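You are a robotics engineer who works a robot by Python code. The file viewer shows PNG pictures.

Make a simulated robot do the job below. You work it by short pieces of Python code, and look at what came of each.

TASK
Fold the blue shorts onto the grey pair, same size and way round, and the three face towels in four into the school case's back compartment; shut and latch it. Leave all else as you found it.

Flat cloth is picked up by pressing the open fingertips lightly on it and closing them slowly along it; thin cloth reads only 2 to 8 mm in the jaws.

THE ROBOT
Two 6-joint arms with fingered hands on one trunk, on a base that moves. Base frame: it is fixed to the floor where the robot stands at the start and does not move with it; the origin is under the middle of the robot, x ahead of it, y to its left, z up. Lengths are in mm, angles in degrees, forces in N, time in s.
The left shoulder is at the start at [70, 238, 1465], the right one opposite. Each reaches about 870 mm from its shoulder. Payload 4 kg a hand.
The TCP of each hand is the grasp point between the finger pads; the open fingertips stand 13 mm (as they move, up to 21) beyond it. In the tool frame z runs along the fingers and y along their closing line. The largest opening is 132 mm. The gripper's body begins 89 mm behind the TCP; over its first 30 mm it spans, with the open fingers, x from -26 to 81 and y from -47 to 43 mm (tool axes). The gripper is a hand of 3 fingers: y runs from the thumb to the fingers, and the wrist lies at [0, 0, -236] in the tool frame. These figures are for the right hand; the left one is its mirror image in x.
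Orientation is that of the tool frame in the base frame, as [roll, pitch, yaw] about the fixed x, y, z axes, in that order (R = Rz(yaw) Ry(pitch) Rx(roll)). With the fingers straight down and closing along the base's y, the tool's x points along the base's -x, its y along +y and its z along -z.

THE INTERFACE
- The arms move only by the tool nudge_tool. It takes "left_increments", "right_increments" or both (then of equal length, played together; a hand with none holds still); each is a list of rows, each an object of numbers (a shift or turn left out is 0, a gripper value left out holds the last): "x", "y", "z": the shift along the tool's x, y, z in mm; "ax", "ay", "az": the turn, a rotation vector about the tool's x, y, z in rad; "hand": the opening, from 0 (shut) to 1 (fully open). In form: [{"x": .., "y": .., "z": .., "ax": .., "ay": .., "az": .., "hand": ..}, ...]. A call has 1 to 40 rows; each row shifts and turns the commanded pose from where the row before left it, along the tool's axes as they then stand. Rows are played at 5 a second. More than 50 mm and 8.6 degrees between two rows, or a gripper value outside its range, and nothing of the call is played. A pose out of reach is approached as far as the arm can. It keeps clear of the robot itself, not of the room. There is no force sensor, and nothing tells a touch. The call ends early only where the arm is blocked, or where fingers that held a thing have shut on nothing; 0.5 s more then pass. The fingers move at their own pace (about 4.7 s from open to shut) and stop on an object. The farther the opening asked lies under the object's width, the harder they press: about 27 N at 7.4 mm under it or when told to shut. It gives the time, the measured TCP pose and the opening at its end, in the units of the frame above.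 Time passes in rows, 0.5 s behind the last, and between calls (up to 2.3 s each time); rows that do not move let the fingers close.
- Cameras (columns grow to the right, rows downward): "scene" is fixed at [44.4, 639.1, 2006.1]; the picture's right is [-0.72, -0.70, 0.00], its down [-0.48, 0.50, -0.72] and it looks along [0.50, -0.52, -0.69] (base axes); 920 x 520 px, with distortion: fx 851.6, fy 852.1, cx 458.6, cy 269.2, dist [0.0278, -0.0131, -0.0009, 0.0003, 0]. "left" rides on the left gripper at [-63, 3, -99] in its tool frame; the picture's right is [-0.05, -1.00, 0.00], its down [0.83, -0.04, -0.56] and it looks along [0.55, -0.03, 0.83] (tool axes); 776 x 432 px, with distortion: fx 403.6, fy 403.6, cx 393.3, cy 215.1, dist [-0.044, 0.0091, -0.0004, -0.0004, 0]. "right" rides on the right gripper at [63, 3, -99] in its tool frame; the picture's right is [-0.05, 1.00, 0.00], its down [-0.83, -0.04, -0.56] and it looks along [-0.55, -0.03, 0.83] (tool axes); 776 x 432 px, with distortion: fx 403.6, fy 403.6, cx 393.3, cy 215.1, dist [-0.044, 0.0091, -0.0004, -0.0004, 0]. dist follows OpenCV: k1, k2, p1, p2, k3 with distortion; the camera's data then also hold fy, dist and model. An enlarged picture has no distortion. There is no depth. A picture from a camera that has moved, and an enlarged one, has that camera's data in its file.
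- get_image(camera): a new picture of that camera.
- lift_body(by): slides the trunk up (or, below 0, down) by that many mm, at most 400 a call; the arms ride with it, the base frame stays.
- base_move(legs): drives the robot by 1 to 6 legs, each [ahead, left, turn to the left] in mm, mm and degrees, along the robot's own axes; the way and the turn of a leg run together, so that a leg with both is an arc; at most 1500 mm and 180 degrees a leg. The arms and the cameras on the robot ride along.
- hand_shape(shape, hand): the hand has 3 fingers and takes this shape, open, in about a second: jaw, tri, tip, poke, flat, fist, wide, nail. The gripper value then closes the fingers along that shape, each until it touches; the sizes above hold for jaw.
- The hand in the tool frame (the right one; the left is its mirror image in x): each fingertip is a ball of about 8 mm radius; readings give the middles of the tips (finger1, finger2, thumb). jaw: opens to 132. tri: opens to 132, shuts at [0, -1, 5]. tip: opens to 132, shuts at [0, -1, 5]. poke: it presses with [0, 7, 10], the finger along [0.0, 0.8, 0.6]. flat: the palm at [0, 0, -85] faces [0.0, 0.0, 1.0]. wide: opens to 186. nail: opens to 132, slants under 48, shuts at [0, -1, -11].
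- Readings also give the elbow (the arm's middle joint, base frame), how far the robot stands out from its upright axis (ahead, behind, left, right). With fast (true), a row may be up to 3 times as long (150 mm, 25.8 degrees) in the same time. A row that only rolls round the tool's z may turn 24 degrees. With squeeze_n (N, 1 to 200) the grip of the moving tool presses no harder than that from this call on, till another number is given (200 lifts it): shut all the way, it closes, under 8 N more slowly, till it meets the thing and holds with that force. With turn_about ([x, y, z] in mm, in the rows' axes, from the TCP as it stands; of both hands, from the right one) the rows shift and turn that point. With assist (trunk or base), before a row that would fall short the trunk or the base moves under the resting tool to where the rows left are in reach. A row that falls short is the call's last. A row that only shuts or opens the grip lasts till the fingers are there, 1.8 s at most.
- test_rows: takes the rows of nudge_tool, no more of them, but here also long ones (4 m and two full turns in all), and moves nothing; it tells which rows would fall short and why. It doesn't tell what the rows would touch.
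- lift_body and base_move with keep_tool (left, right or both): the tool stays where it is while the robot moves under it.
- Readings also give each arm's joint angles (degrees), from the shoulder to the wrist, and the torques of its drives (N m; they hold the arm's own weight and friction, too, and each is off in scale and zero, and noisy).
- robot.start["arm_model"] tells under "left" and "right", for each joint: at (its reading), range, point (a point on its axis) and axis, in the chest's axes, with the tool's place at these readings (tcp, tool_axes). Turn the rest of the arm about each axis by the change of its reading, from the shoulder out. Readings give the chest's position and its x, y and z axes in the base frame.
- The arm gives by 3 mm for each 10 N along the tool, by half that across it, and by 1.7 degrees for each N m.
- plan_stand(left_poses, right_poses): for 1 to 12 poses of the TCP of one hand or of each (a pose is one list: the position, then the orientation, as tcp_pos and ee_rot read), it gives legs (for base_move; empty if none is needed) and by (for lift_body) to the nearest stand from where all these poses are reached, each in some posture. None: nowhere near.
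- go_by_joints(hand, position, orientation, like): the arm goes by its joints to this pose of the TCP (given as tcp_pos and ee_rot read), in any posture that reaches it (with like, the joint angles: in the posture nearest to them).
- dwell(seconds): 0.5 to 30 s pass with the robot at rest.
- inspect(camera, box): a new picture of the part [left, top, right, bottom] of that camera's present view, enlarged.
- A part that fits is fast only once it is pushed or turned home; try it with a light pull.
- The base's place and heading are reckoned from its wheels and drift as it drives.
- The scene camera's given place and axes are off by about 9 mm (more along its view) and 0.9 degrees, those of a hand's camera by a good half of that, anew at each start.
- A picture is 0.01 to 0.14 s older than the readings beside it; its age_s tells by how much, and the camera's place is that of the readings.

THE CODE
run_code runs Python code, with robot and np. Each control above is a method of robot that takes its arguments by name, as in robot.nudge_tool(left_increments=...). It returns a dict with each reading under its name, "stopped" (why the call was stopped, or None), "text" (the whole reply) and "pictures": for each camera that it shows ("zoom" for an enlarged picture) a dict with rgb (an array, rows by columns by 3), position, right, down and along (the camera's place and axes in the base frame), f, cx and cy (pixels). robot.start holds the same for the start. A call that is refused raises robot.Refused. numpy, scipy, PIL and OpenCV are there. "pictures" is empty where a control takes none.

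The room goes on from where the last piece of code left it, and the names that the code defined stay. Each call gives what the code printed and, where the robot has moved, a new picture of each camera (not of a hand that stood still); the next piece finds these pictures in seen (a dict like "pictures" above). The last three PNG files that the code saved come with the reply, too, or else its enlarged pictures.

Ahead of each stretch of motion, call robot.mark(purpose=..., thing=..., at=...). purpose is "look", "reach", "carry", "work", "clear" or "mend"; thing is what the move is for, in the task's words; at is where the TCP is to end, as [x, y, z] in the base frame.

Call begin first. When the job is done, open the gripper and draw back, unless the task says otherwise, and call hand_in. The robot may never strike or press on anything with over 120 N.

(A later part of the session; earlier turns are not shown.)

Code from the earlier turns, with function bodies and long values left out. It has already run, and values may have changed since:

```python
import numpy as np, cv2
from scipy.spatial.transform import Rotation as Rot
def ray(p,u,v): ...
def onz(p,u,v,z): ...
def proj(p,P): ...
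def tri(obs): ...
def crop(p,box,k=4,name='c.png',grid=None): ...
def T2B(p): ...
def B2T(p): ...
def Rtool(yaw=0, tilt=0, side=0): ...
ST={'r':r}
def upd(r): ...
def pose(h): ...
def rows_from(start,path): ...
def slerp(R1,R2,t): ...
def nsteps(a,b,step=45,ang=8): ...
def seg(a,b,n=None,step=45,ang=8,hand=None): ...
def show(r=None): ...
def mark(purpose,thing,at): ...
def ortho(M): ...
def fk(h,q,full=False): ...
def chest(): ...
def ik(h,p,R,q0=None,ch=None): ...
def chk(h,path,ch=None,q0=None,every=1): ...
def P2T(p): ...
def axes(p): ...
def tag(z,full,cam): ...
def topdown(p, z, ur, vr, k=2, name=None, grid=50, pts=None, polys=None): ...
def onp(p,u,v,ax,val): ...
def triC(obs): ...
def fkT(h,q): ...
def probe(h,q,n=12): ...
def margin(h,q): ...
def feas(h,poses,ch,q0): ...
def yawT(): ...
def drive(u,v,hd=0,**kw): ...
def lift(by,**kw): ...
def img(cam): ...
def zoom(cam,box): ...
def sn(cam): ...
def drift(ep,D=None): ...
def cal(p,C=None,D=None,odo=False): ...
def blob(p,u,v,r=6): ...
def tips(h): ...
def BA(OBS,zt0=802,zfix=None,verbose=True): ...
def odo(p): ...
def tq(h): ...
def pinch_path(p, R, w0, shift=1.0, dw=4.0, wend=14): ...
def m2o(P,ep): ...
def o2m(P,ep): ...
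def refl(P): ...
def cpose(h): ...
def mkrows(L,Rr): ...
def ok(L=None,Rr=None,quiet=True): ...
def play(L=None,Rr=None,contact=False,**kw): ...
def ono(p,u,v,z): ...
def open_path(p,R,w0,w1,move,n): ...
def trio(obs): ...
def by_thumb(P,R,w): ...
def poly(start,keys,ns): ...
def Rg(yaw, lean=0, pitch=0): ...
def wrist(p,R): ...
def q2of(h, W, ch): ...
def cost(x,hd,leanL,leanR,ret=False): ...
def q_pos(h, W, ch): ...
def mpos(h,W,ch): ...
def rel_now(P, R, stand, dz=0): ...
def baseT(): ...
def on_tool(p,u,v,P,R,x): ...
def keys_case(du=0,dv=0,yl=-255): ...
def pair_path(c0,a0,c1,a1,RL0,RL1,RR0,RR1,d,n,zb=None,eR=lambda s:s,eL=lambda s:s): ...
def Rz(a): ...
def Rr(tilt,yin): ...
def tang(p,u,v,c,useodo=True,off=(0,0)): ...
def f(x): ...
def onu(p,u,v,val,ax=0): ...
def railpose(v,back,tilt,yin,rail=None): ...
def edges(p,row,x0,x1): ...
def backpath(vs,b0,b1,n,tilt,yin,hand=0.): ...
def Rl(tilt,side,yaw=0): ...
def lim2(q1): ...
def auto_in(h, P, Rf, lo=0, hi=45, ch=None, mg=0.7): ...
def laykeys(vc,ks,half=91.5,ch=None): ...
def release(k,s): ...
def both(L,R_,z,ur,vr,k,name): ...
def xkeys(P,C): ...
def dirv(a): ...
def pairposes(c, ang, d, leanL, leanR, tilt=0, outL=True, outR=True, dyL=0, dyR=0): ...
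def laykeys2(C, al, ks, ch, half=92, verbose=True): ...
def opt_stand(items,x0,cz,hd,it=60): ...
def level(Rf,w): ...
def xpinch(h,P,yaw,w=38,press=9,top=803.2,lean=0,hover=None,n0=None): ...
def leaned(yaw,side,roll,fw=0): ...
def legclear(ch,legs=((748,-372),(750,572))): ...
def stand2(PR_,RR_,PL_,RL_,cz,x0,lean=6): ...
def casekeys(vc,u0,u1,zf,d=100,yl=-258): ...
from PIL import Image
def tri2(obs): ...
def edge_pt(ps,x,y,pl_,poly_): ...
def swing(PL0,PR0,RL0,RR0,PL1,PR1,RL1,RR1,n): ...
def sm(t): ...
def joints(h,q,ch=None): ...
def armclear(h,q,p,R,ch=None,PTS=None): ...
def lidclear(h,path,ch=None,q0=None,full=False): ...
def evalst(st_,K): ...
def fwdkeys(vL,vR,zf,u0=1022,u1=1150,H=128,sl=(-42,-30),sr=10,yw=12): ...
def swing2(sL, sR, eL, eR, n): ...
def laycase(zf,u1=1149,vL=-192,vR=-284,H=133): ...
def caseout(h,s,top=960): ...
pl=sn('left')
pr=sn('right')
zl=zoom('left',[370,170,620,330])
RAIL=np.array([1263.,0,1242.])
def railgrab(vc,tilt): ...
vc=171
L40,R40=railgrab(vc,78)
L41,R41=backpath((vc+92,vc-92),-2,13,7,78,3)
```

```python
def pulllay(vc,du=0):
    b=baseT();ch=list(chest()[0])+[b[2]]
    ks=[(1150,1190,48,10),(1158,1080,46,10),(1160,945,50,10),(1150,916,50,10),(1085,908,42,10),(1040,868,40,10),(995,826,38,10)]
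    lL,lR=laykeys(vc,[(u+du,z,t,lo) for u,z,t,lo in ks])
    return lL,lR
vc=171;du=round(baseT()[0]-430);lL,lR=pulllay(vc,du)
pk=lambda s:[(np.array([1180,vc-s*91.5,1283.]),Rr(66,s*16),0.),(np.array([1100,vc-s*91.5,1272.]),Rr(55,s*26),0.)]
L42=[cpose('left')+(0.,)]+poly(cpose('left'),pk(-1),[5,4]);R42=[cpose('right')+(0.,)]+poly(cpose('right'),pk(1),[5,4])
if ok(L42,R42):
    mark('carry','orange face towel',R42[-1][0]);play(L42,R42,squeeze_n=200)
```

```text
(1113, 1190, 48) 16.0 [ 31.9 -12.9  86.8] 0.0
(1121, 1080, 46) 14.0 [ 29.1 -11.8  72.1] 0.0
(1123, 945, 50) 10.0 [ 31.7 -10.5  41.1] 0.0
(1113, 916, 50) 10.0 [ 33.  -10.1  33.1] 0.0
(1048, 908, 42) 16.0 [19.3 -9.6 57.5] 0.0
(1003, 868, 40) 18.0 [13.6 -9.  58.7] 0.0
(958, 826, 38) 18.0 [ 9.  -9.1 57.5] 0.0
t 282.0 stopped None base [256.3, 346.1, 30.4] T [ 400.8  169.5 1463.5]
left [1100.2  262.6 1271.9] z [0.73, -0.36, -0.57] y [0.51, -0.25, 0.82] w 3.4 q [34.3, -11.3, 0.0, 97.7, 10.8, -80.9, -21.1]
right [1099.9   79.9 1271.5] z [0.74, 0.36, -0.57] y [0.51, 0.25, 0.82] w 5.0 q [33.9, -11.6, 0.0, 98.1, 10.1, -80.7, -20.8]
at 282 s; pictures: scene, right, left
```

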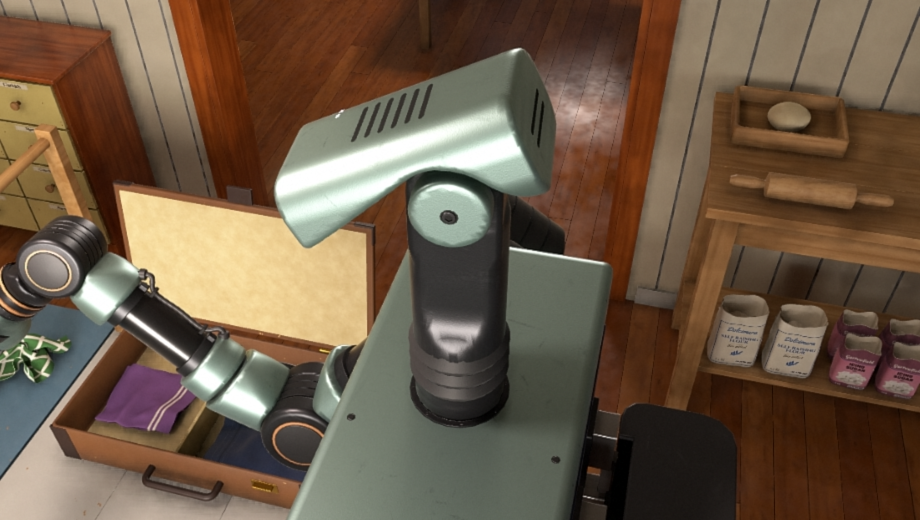

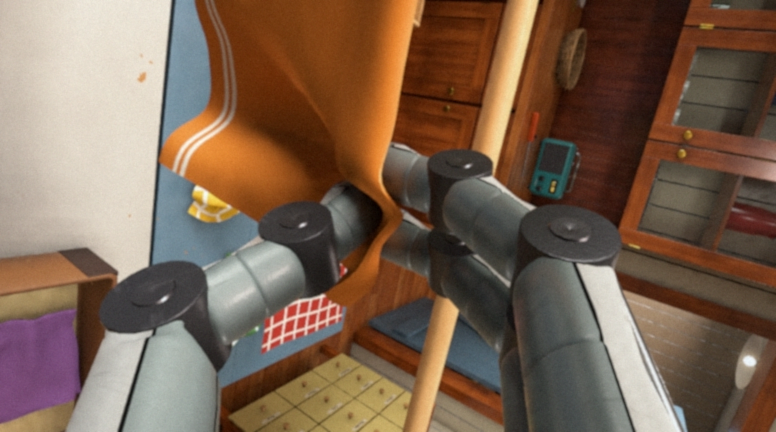

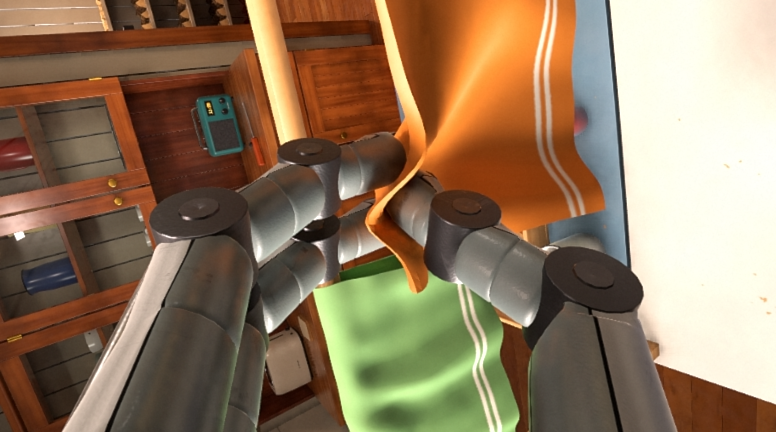

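```python
zr=zoom('right',[340,0,500,100]);Image.fromarray(zr['rgb']).save('/tmp/z3.png')
zl=zoom('left',[330,0,520,160]);Image.fromarray(zl['rgb']).save('/tmp/z2.png')
```

```text
at 285 s; pictures: z3.png, z2.png
```

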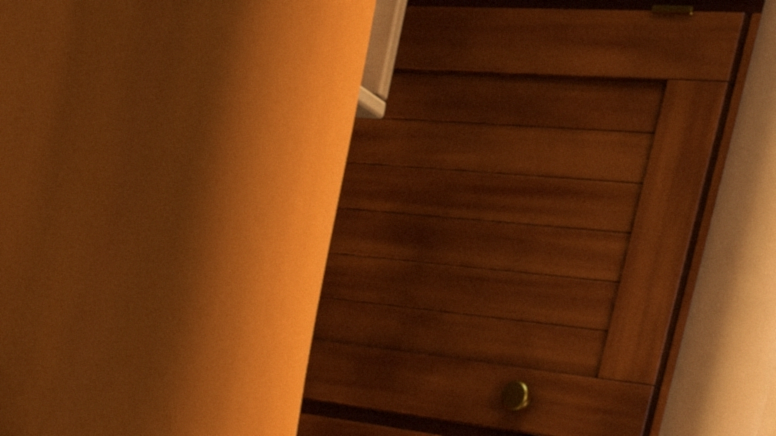

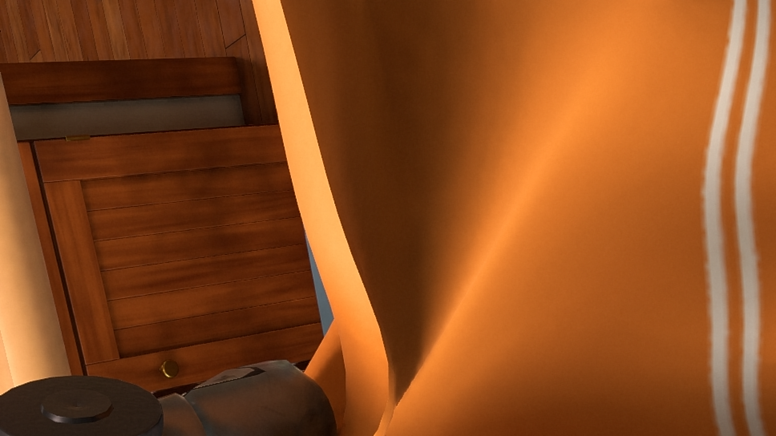

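```python
ns=[3,3,4,2,3,3,3]
L43=poly(pose('left'),lL,ns);R43=poly(pose('right'),lR,ns)
if ok(L43,R43):
    mark('work','orange face towel',R43[-1][0]);play(L43,R43)
```

```text
["right hand would fall short: row 15, 16, 17, 18, 19, 20, 21 (row 15: the arm would meet the robot's body; short by 5.0 mm and 1.0 degrees; another posture of the arm reaches the last pose; with assist the robot looks for a place from which the rows are in reach)"]
at 285 s; pictures: scene
```

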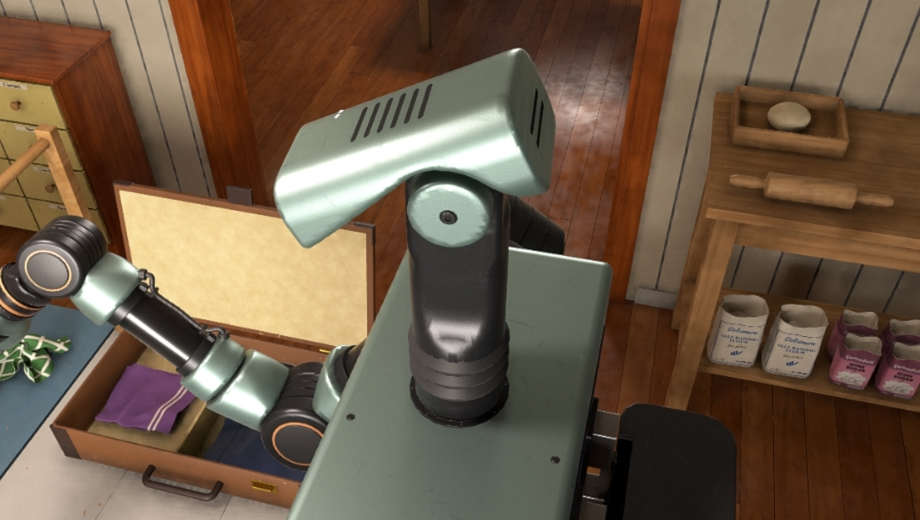

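```python
def pulllay(vc,du=0):
    ks=[(1150,1190,48,16),(1158,1080,46,14),(1160,945,50,12),(1150,916,50,12),(1085,908,42,20),(1040,868,40,22),(995,826,38,22)]
    return laykeys(vc,[(u+du,z,t,lo) for u,z,t,lo in ks])
vc=168.5;lL,lR=pulllay(vc,du)
L43=poly(pose('left'),lL,ns);R43=poly(pose('right'),lR,ns)
if ok(L43,R43):
    mark('work','orange face towel',R43[-1][0]);play(L43,R43)
```

```text
(1113, 1190, 48) 18.0 [ 31.3 -11.6  88. ] 0.0
(1121, 1080, 46) 16.0 [ 28.3 -10.6  73.5] 0.0
(1123, 945, 50) 12.0 [30.2 -9.6 43.7] 0.0
(1113, 916, 50) 12.0 [31.2 -9.2 36.3] 0.0
(1048, 908, 42) 20.0 [18.8 -7.7 58.1] 0.0
(1003, 868, 40) 22.0 [13.3 -7.2 59. ] 0.0
(958, 826, 38) 22.0 [ 8.7 -7.3 57.7] 0.0
t 289.5 stopped None base [256.3, 346.1, 30.4] T [ 399.2  169.5 1463.6]
left [955.7 260.1 826.7] z [0.57, -0.33, -0.75] y [0.73, -0.21, 0.65] w 3.1 q [8.1, -7.8, 0.0, 59.0, 23.6, -33.3, -37.0]
right [957.4  76.1 826.5] z [0.57, 0.34, -0.75] y [0.73, 0.21, 0.65] w 5.0 q [8.2, -7.2, 0.0, 59.0, 24.8, -33.1, -37.5]
at 290 s; pictures: scene, right, left
```

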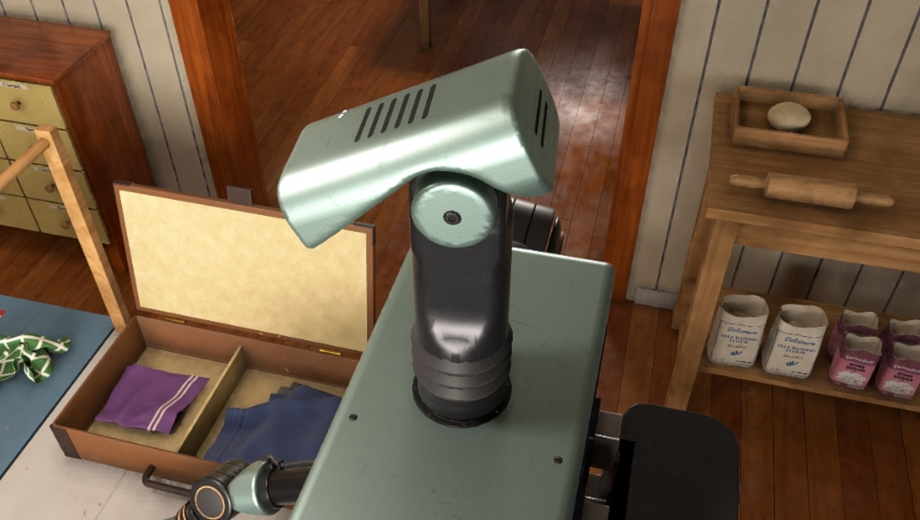

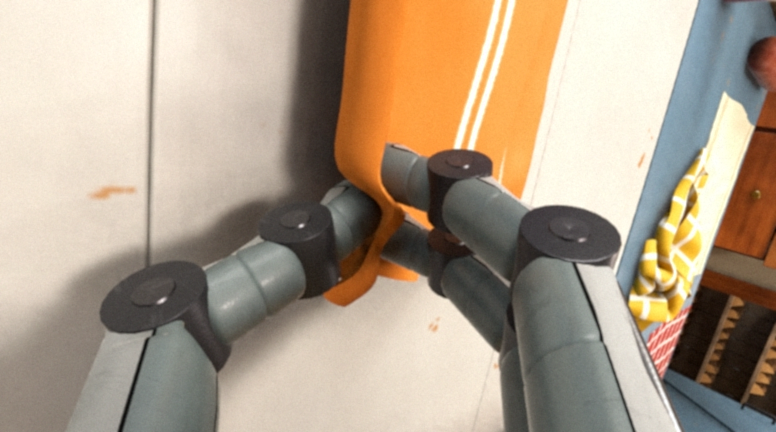

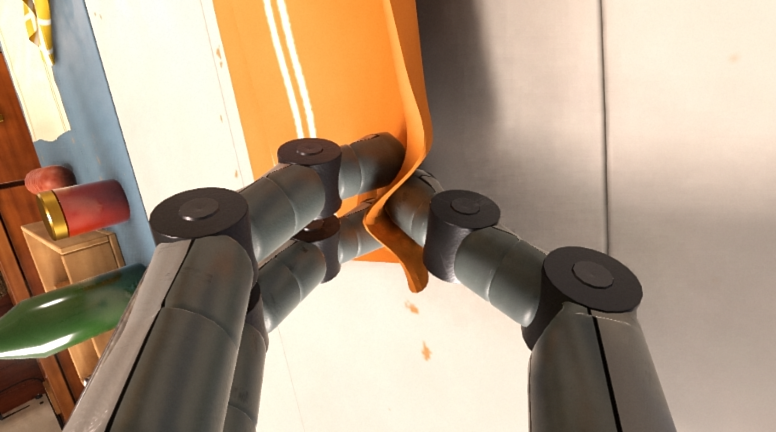

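```python
def release2(k,s):
    p,R=k[:2];return release(k,s)+seg((p+[-40,s*12,30],R),(p+[-45,s*25,110],R),2,hand=44/132)
L44=release2(pose('left'),1);R44=release2(pose('right'),-1)
if ok(L44,R44):
    mark('clear','orange face towel',R44[-1][0]);play(L44,R44)
pl=sn('left');pr=sn('right')
A_=topdown(odo(pl),803,(890,1130),(10,330),k=2.4,name='/tmp/z2.png');B_=topdown(odo(pr),803,(890,1130),(10,330),k=2.4,name='/tmp/z3.png')
```

```text
t 291.9 stopped None base [256.3, 346.1, 30.4] T [ 398.9  169.6 1463.5]
left [911.2 285.6 936.1] z [0.57, -0.33, -0.75] y [0.73, -0.21, 0.65] w 42.6 q [-6.5, -8.0, 0.0, 96.5, 16.7, -55.7, -28.3]
right [912.7  51.1 936.6] z [0.57, 0.34, -0.75] y [0.73, 0.21, 0.65] w 42.8 q [-6.5, -7.0, 0.0, 96.6, 17.6, -55.4, -28.0]
at 292 s; pictures: scene, right, left, z2.png, z3.png
```

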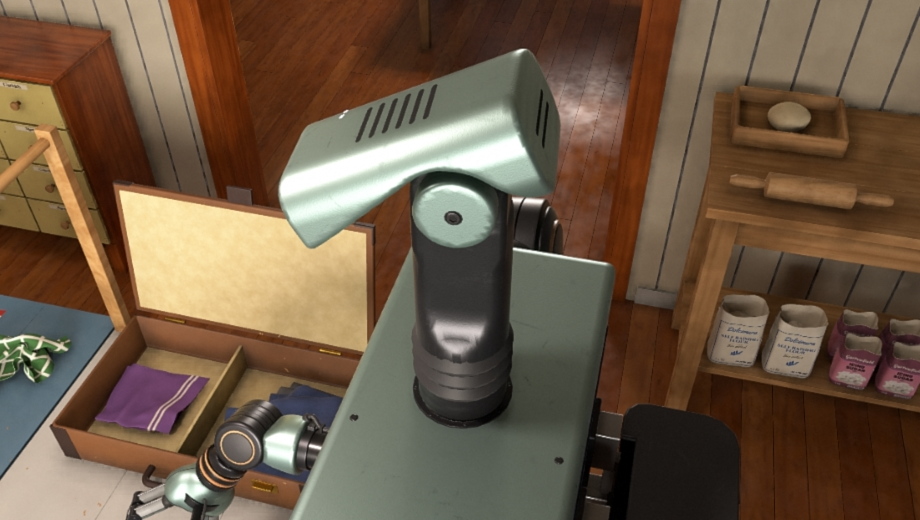

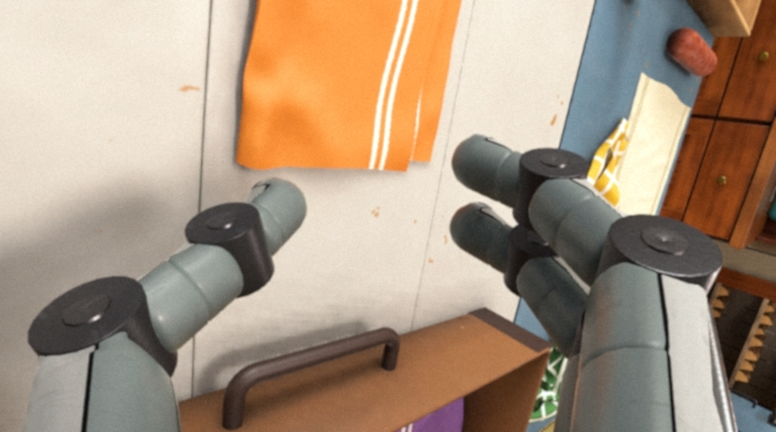

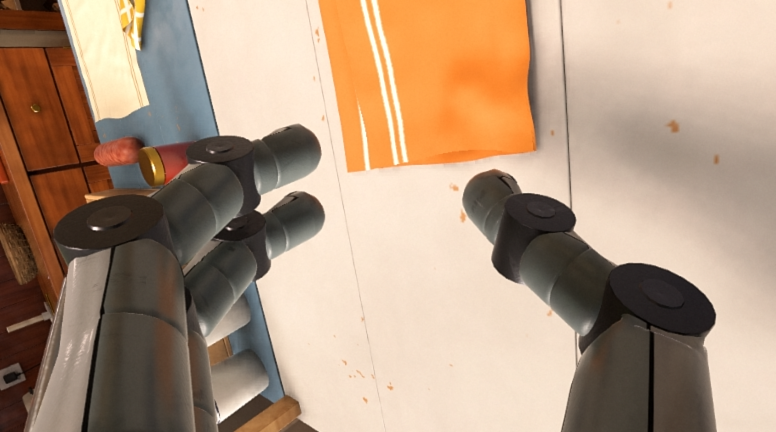

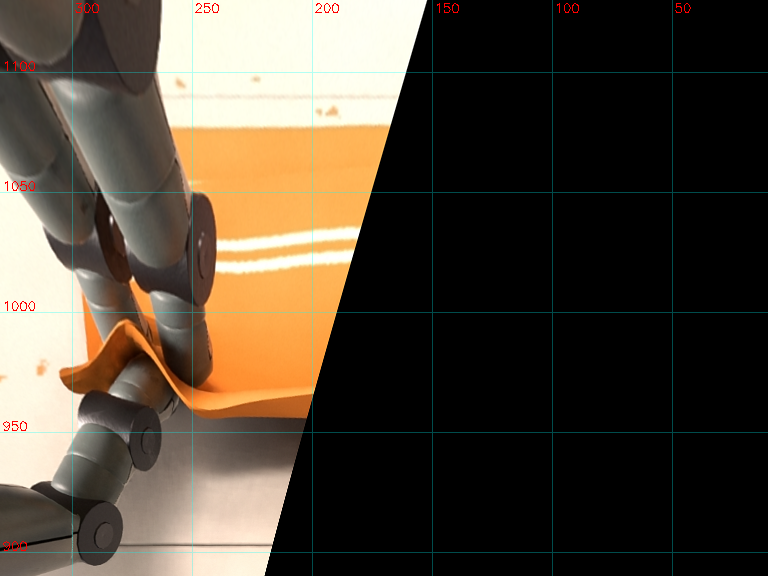

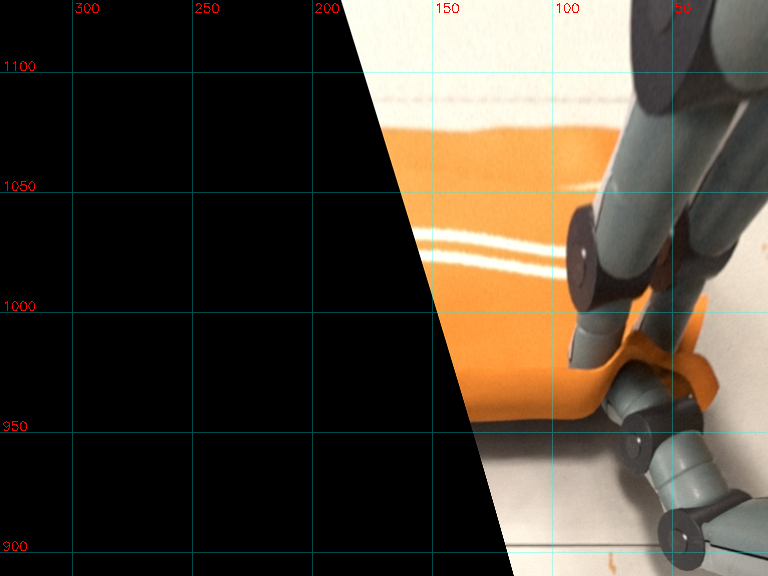

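```python
pl=sn('left');pr=sn('right')
A_=topdown(odo(pl),803,(890,1130),(10,330),k=2.4,name='/tmp/z2.png');B_=topdown(odo(pr),803,(890,1130),(10,330),k=2.4,name='/tmp/z3.png')
```

```text
at 292 s; pictures: z2.png, z3.png
```

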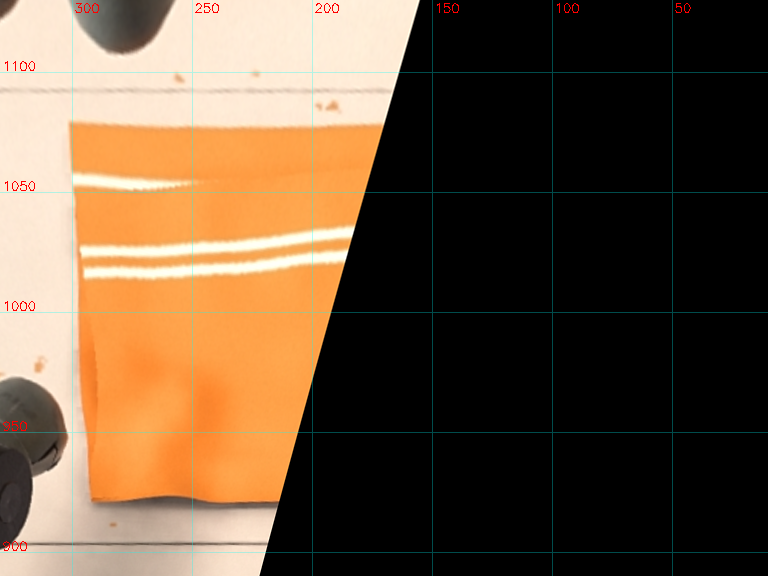

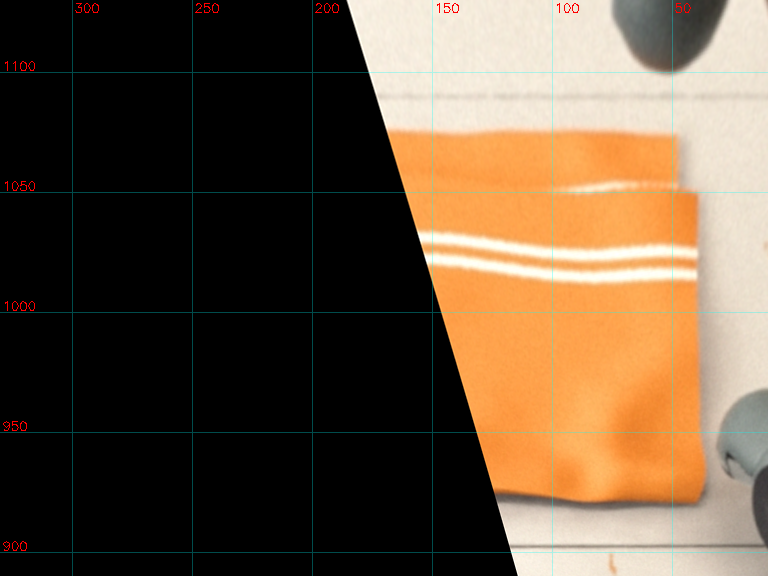

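```python
STC=[412,-138,-5,1310];chC=[415,-138,1310,-5]
PLa=np.array([1060,-20,1090.]);RLa=Rtool(-90,15,-35)
RHa=(PLa+[2,-120,-32],Rtool(-90,8,52));RGa=(PLa+[20,-58,-73],Rtool(-90,8,52))
LH=(np.array([940,166,905.]),Rg(-178,0))
print(feas('left',[LH,(np.array([944,166,807.]),LH[1]),(np.array([985,150,1000.]),Rtool(-160,8,-8)),(PLa,RLa)],chC,ST['r']['left_joint angles']))
print(feas('right',[RHa,RGa],chC,ST['r']['right_joint angles']),lidclear('right',[RHa,RGa],chC,full=True))
dz=1310-chest()[0][2]
tl=rel_now(*LH,STC,dz);tr=rel_now(*RHa,STC,dz);print(tl[0],tr[0])
n=max(nsteps(pose('left'),tl),nsteps(pose('right'),tr));print(n)
L45=seg(pose('left'),tl,n,hand=38/132);R45=seg(pose('right'),tr,n,hand=70/132);print(ok(L45,R45))
```

```text
(np.float64(-5.190052866565333), [array([  19.7,   20. ,    0. ,   94.6,   20.6, -114.2,  -81.3]), array([ 16.8,  16.2,   0. ,  81.3,  15.7, -98.6, -85.5]), array([  28.3,   25. ,    0. ,   97.3,   34.6, -115. ,  -56.8]), array([  41.8,    9.8,    0. ,   88.2,   43.1, -106.3,   26. ])])
(np.float64(4.727385358531808), [array([ 48.8, -12. ,   0. ,  59.7,  42.7, -92.8,  15.7]), array([ 54.1, -17. ,   0. ,  41. ,  40.1, -79.9,   9.9])]) (32, 'elbow', 0)
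[ 893.9  519.8 1058.5] [1043.   226.  1211.5]
10
["right hand would fall short: row 3, 4, 5, 6, 7, 8, 9, 10 (row 3: the arm would meet the robot's body; short by 26.0 mm and 4.0 degrees; another posture of the arm reaches the last pose; with assist the robot looks for a place from which the rows are in reach)"]
False
at 292 s; pictures: scene
```

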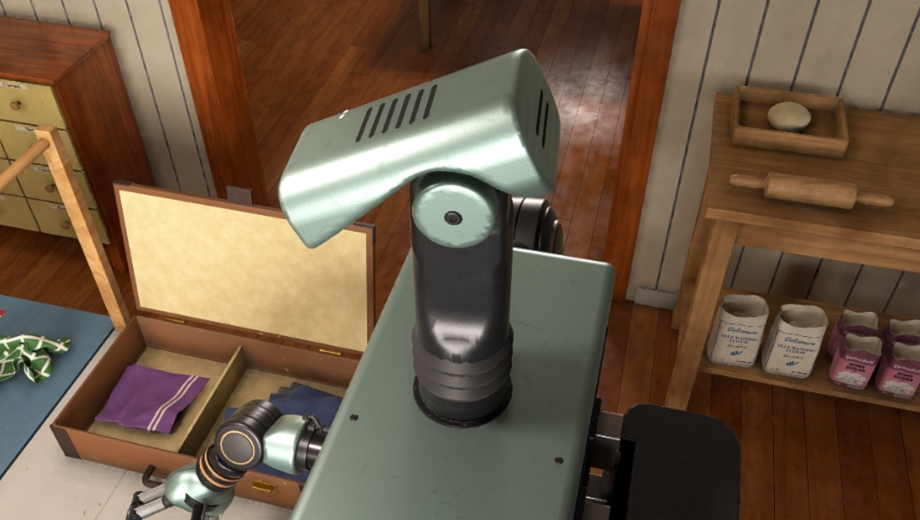

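```python
def jarc(h,tgt,n=None,hand=None,start=None,q0=None,qt=None,ch=None):
    c,C=chest()
    if ch is not None: c=np.array(ch[:3],float);C=Rz(ch[3])
    st=start or cpose(h);qa,e=ik(h,st[0],st[1],q0,ch);qb,e2=ik(h,tgt[0],tgt[1],qa if qt is None else qt,ch)
    assert e2<1,(e2,qb)
    def at(s):
        p,R=fk(h,qa+(qb-qa)*s);return c+C@p,C@R
    m=n or 2
    while True:
        P=[at(sm(i/m)) for i in range(m+1)]
        big=max(max(np.linalg.norm(b[0]-a[0])/47,np.degrees(Rot.from_matrix(a[1].T@b[1]).magnitude())/8.3) for a,b in zip(P[:-1],P[1:]))
        if big<=1 or n: break
        m+=1
    return [(p,R,hand) for p,R in P[1:]]
def two(tl,tr,hl=None,hr=None,**kw):
    n=max(len(jarc('left',tl)),len(jarc('right',tr)))
    return jarc('left',tl,n,hl),jarc('right',tr,n,hr)
LH=(np.array([944,166,895.]),Rtool(-178,7,0))
tl=rel_now(*LH,STC,dz);tr=rel_now(*RHa,STC,dz)
L45,R45=two(tl,tr,38/132,70/132);print(len(L45),[np.round(p[0]).tolist() for p in L45[::3]],[np.round(p[0]).tolist() for p in R45[::3]])
if ok(L45,R45):
    mark('reach','orange face towel',[944,166,816]);play(L45,R45);drive(*STC[:3]);lift(1310-chest()[0][2])
```

```text
12 [[912.0, 295.0, 938.0], [916.0, 346.0, 951.0], [914.0, 420.0, 982.0], [905.0, 490.0, 1025.0]] [[925.0, 61.0, 943.0], [978.0, 110.0, 987.0], [1025.0, 168.0, 1071.0], [1043.0, 211.0, 1167.0]]
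t 295.5 stopped None base [256.3, 346.1, 30.4] T [ 400.5  170.9 1463.5]
left [ 896.3  520.  1048.9] z [0.12, 0.01, -0.99] y [0.13, -0.99, 0.01] w 37.8 q [13.8, 22.0, 0.0, 101.1, 22.3, -107.1, -78.6]
right [1043.4  227.1 1210.1] z [0.07, 0.79, -0.61] y [1.0, -0.02, 0.09] w 69.4 q [47.8, -12.5, 0.0, 62.1, 41.9, -93.6, 16.4]
t 298.1 stopped None base [420.6, 83.9, 24.7] T [ 412.1 -139.  1463.5]
left [ 938.8  162.4 1049.4] z [0.12, -0.0, -0.99] y [0.04, -1.0, 0.01] w 37.8 q [13.9, 21.9, 0.0, 101.1, 22.2, -107.1, -78.7]
right [1057.5 -142.6 1210.6] z [0.14, 0.78, -0.61] y [0.99, -0.12, 0.09] w 69.4 q [47.8, -12.4, 0.0, 62.1, 42.0, -93.6, 16.5]
baseT [ 408.6 -138.7   -5.2]
t 300.6 stopped None base [420.7, 83.8, 24.7] T [ 411.3 -137.6 1310. ]
left [938.6 163.5 896.8] z [0.12, -0.0, -0.99] y [0.04, -1.0, 0.01] w 37.8 q [14.0, 21.9, 0.0, 101.1, 22.3, -107.2, -78.6]
right [1056.6 -141.5 1057.8] z [0.14, 0.78, -0.61] y [0.99, -0.12, 0.09] w 69.4 q [47.9, -12.4, 0.0, 62.1, 42.0, -93.7, 16.6]
at 301 s; pictures: scene, right, left
```

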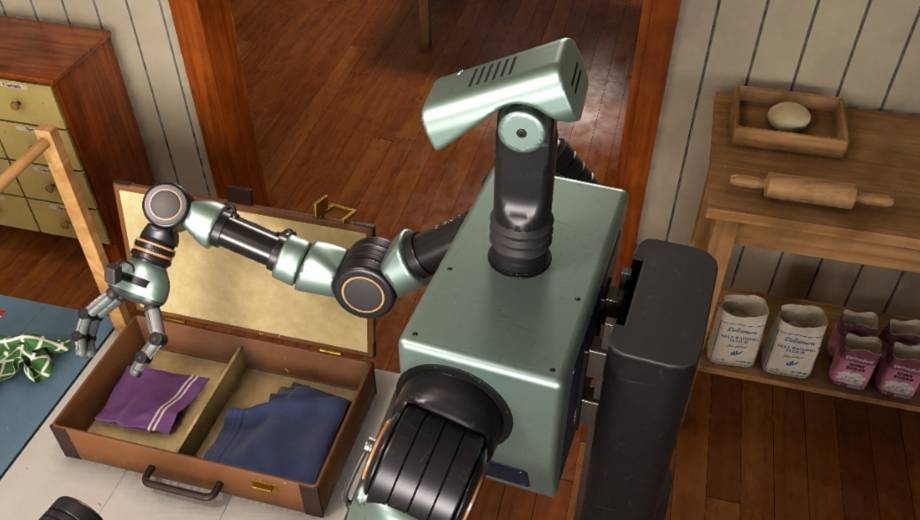

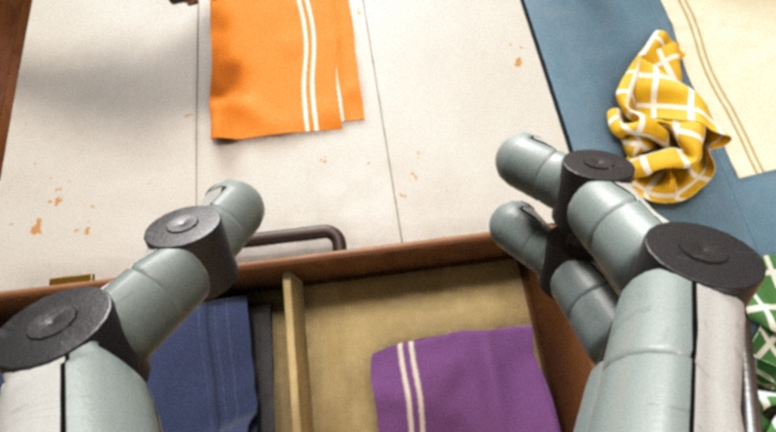

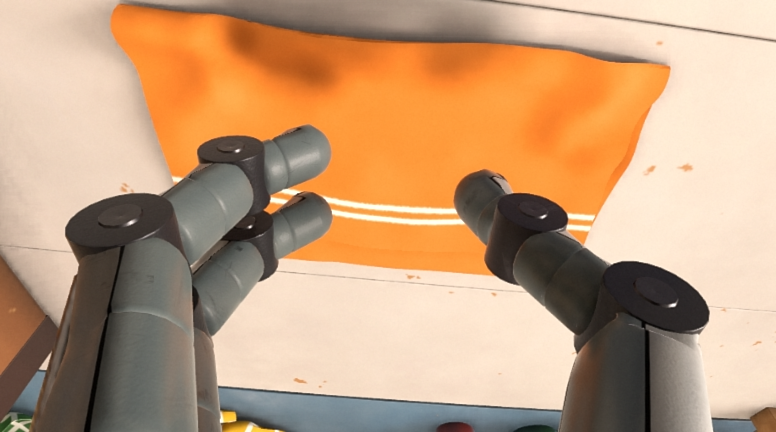

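```python
pl=sn('left');pr=sn('right')
topdown(odo(pl),805,(890,1130),(10,330),k=2.4,name='/tmp/z2.png')
print(ono(pl,116,6,808),ono(pl,668,66,805),ono(pl,400,42,806),ono(pl,300,30,806),tri2([(pl,116,6),(pr,213,138)]),ono(pl,300,381,799.7),ono(pr,518,62,799.7))
```

```text
[916.9  40.5 808. ] [917.3 287.9 805. ] [920.8 163.3 806. ] [920.2 119.  806. ] (array([918.5,  40.2, 806.5]), [1.4, 1.4]) [1258.    99.7  799.7] [1255.6  102.4  799.7]
at 301 s; pictures: z2.png
```

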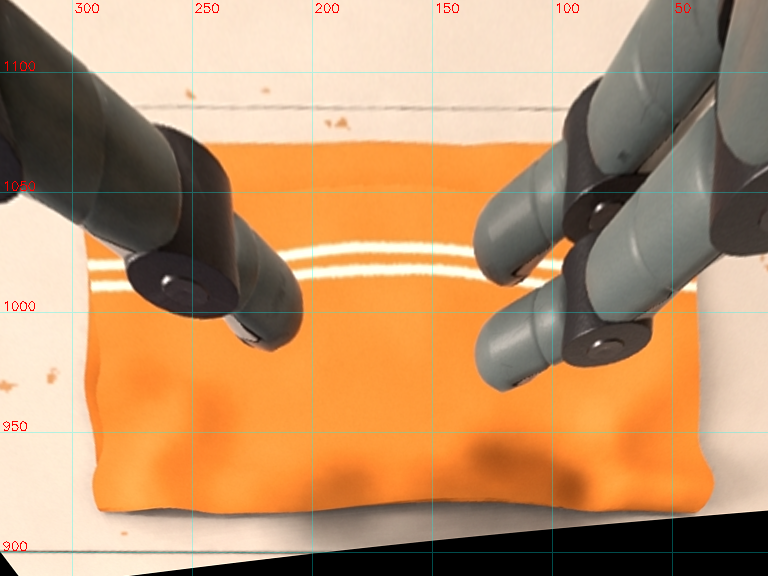

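```python
L46=xpinch('left',[942,164.5],-180,w=40,press=9,lean=0)
print(len(L46))
if ok(L46,None):
    mark('reach','orange face towel',L46[-1][0]);play(L46,None,contact=True);print(ST['r']['left_fingertips'])
```

```text
18
t 304.4 stopped None base [420.6, 83.8, 24.7] T [ 410.1 -138.9 1310. ]
left [943.8 162.7 812.8] z [0.01, -0.0, -1.0] y [-0.0, -1.0, 0.0] w 13.2 q [16.9, 16.5, 0.0, 82.6, 16.1, -99.2, -87.2]
right [1056.2 -142.7 1057.3] z [0.14, 0.78, -0.61] y [0.99, -0.12, 0.09] w 69.4 q [47.9, -12.4, 0.0, 61.8, 42.1, -93.5, 16.4]
[[-12.0, 9.1, 2.2], [12.0, 7.2, 1.8], [-0.1, -5.7, -0.6]]
at 304 s; pictures: scene, left
```

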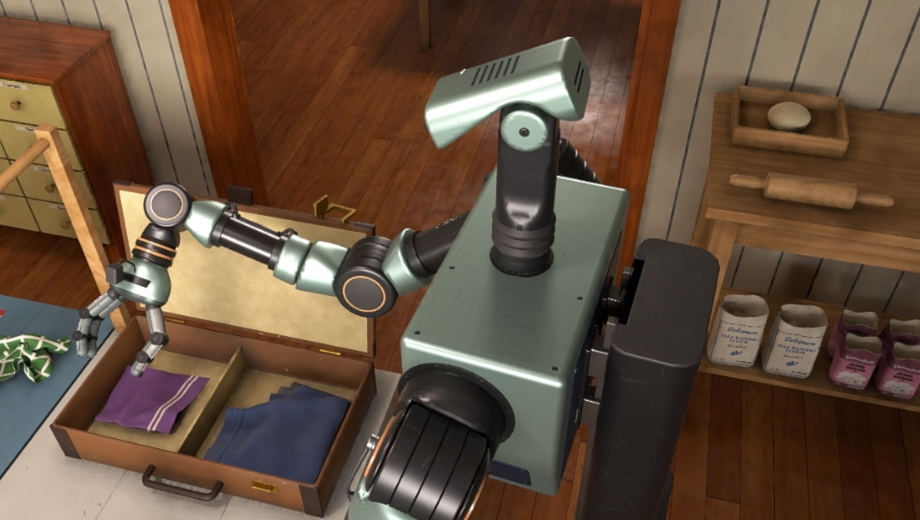

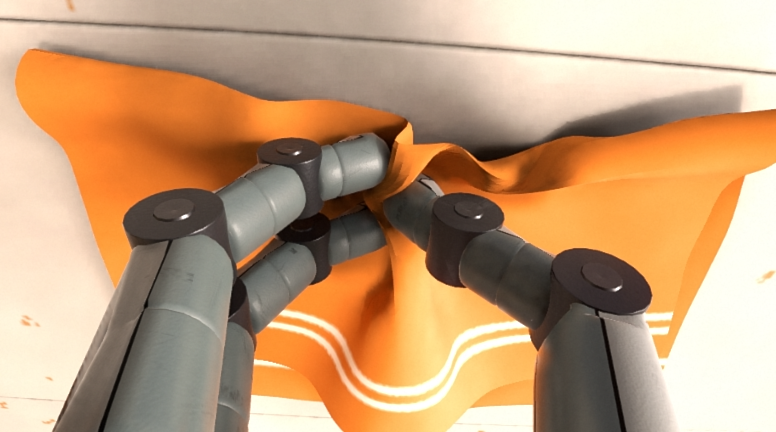

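```python
def liftturn(P):
    p,R=cpose('left')
    return poly((p,R),[(np.array([P[0]+2,P[1],835.]),R,0.),(np.array([P[0]+14,P[1],900.]),Rtool(-180,8,0),0.),(np.array([P[0]+62,P[1]-18,1005.]),Rtool(-172,19,-6),0.),(PLa,RLa,0.)],[3,3,4,12])
L47=liftturn([942,164]);chk('left',L47,every=4)
if ok(L47,None):
    mark('work','orange face towel',PLa);play(L47,None)
    pr=img('right');Image.fromarray(pr['rgb']).save('/tmp/z3.png')
```

```text
0 [942.7 164.3 816.5] [ 17.6  16.6  82.   16.  -99.9 -87.1] err 0.0
4 [952.  164.  878.3] [  17.2   19.5   93.2   19.3 -105.   -83.8] err 0.0
8 [992.  150.5 978.8] [  23.    23.8  101.7   28.  -106.9  -71.8] err 0.0
12 [1018.   104.5 1026.2] [  33.3   18.9   95.9   31.1 -112.7  -46.8] err 0.0
16 [1036.7   49.2 1054.6] [  40.    14.6   89.    37.2 -113.1  -15.1] err 0.0
20 [1055.3   -6.2 1082.9] [  42.5   11.1   86.8   42.7 -107.7   17.5] err 0.0
21 [1060.  -20. 1090.] [  42.5   10.1   87.    43.2 -105.8   25.6] err 0.0
t 309.3 stopped None base [420.7, 83.8, 24.7] T [ 412.3 -138.3 1310. ]
left [1060.3  -21.4 1088.7] z [0.26, -0.56, -0.79] y [0.97, 0.15, 0.21] w 5.9 q [42.0, 10.1, 0.0, 88.4, 43.5, -106.2, 26.2]
right [1057.2 -141.8 1057.1] z [0.14, 0.78, -0.61] y [0.99, -0.11, 0.09] w 69.4 q [47.8, -12.5, 0.0, 62.1, 42.0, -93.7, 16.6]
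at 309 s; pictures: scene, left, z3.png
```

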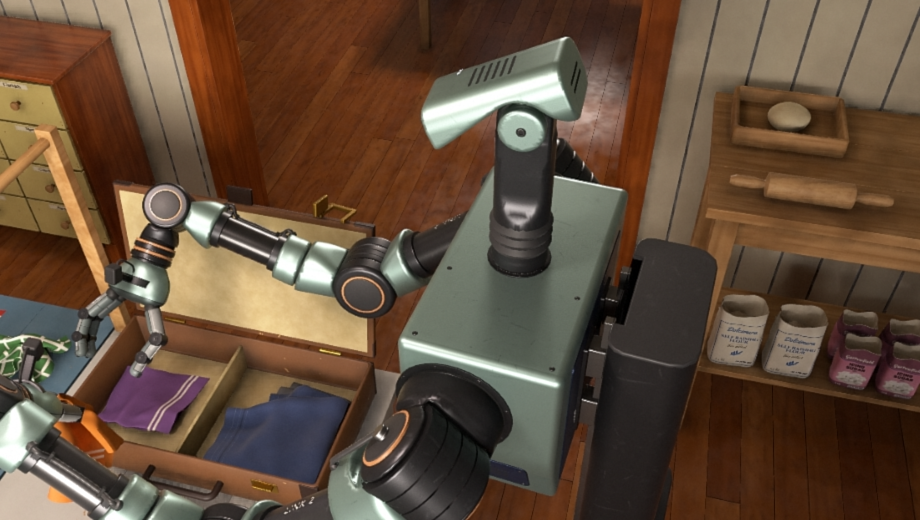

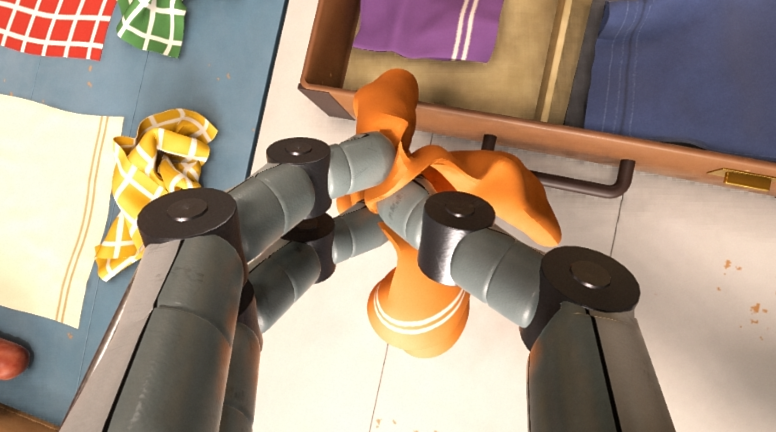

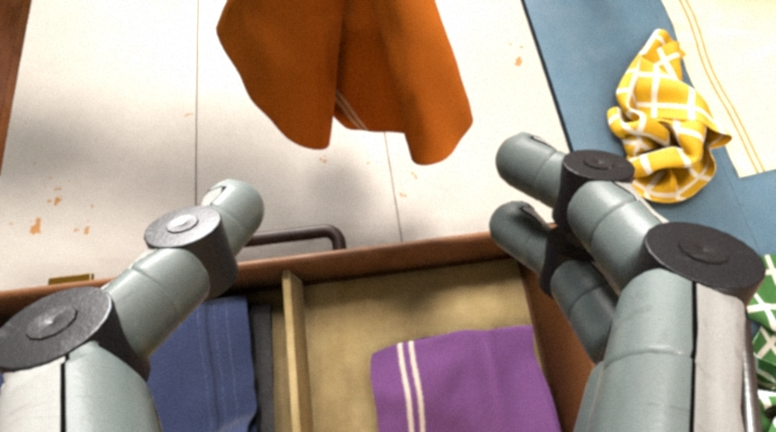

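```python
zl=zoom('left',[310,50,590,270]);Image.fromarray(zl['rgb']).save('/tmp/z2.png')
zr=zoom('right',[190,0,500,180]);Image.fromarray(zr['rgb']).save('/tmp/z3.png')
zs=zoom('scene',[0,380,180,520]);Image.fromarray(zs['rgb']).save('/tmp/z1.png')
pl=sn('left')
print(tri2([(pl,400,69),(pr,430,163)]),tri2([(pl,556,243),(pr,218,30)]),tri2([(pl,510,155),(pr,315,148)]))
```

```text
(array([1091.1,  -98.3,  989.2]), [0.5, 0.5]) (array([ 994.9,  -19.8, 1005.1]), [0.3, 0.3]) (array([1027.3,  -66.9,  959.3]), [5.7, 5.7])
at 311 s; pictures: z2.png, z3.png, z1.png
```

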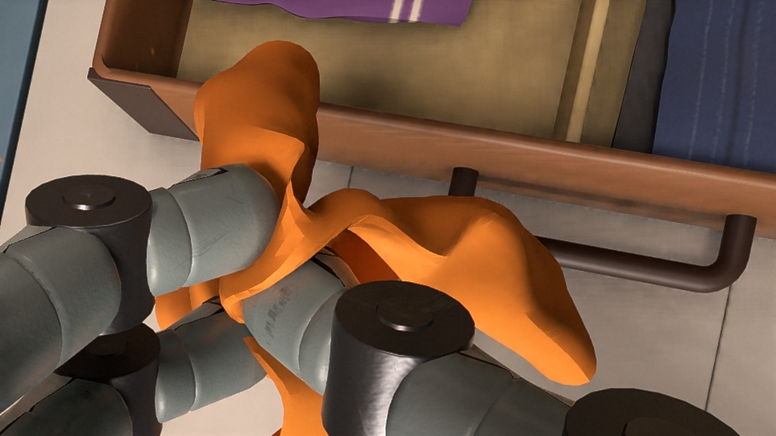

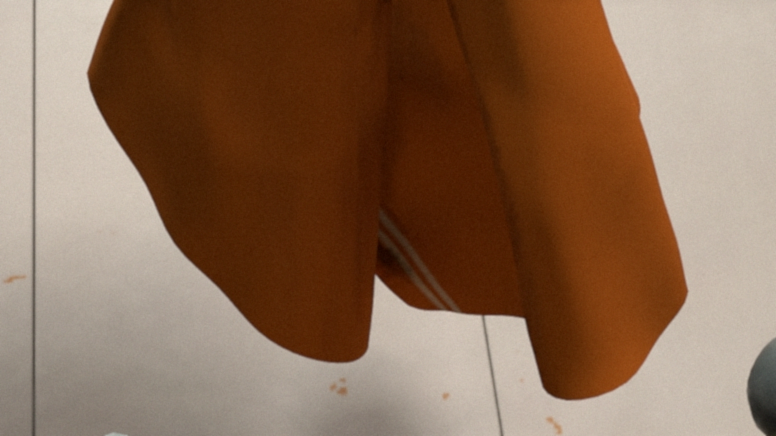

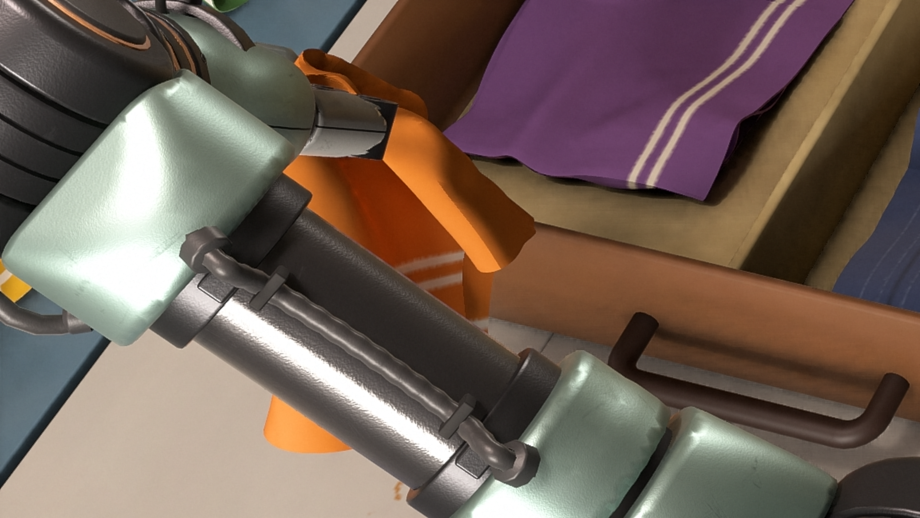

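```python
zl=zoom('left',[330,220,520,380]);Image.fromarray(zl['rgb']).save('/tmp/z2.png')
print(tri2([(zl,380,370),(zs,285,452)]))
RLb=Rtool(-268,15,-35);PLb=np.array([1060,0,1100.])
print(ik('left',PLb,RLb,[42,10,0,88,43,-106,-150]))
```

```text
(array([1049.2,   57.8,  984.2]), [2.3, 2.3])
(array([  43.3,   13.2,    0. ,   87.5,   46.5, -106.8, -151.8]), 1.1550875406988923e-12)
at 311 s; pictures: z2.png
```

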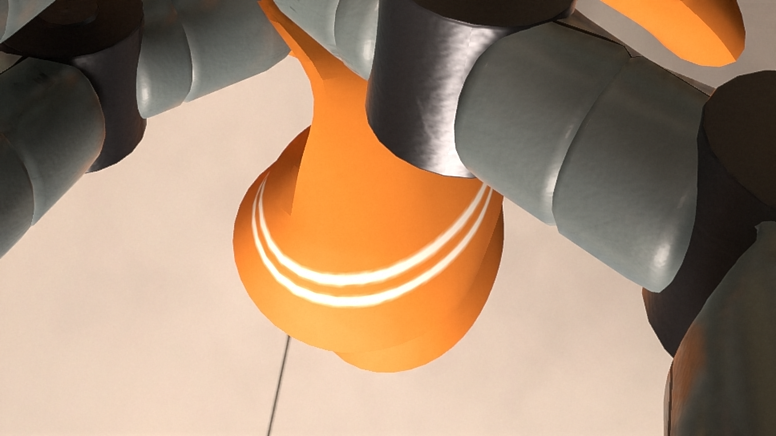

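```python
p,R=pose('left');PLb=np.array([1060,4,1098.])
L48=[(p+(PLb-p)*i/3,Rtool(-90-7*i,15,-35)) for i in (1,2,3)]+[(PLb,Rtool(-111-157*i/11,15,-35)) for i in range(1,12)]
rows=mkrows(L48,None)['left_increments']
for r_ in rows[3:]:
    for k in ('x','y','z','ax','ay'): r_[k]=0.
print(rows[2],rows[3]);t=robot.test_rows(left_increments=rows)['text'];print('short' in t)
if 'short' not in t:
    mark('work','orange face towel',PLb);upd(robot.nudge_tool(left_increments=rows));show()
    pr=img('right');Image.fromarray(pr['rgb']).save('/tmp/z3.png')
    zs=zoom('scene',[0,380,180,520]);Image.fromarray(zs['rgb']).save('/tmp/z1.png')
```

```text
{'x': 5.452443253992752, 'y': 0.5033723718151841, 'z': -7.180423164335647, 'ax': 1.21190351203354e-17, 'ay': 2.030284247234674e-18, 'az': 0.12217304763960322} {'x': 0.0, 'y': 0.0, 'z': 0.0, 'ax': 0.0, 'ay': 0.0, 'az': 0.24910608414828164}
False
t 314.4 stopped None base [420.6, 83.8, 24.7] T [ 412.3 -137.7 1310. ]
left [1060.1    5.2 1097.9] z [0.26, -0.55, -0.79] y [-0.96, -0.18, -0.19] w 5.9 q [42.6, 14.1, 0.0, 88.5, 47.2, -106.9, -151.7]
right [1057.1 -141.4 1057.1] z [0.14, 0.78, -0.61] y [0.99, -0.11, 0.09] w 69.4 q [47.8, -12.4, 0.0, 62.1, 42.0, -93.7, 16.6]
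at 315 s; pictures: scene, left, z3.png, z1.png
```

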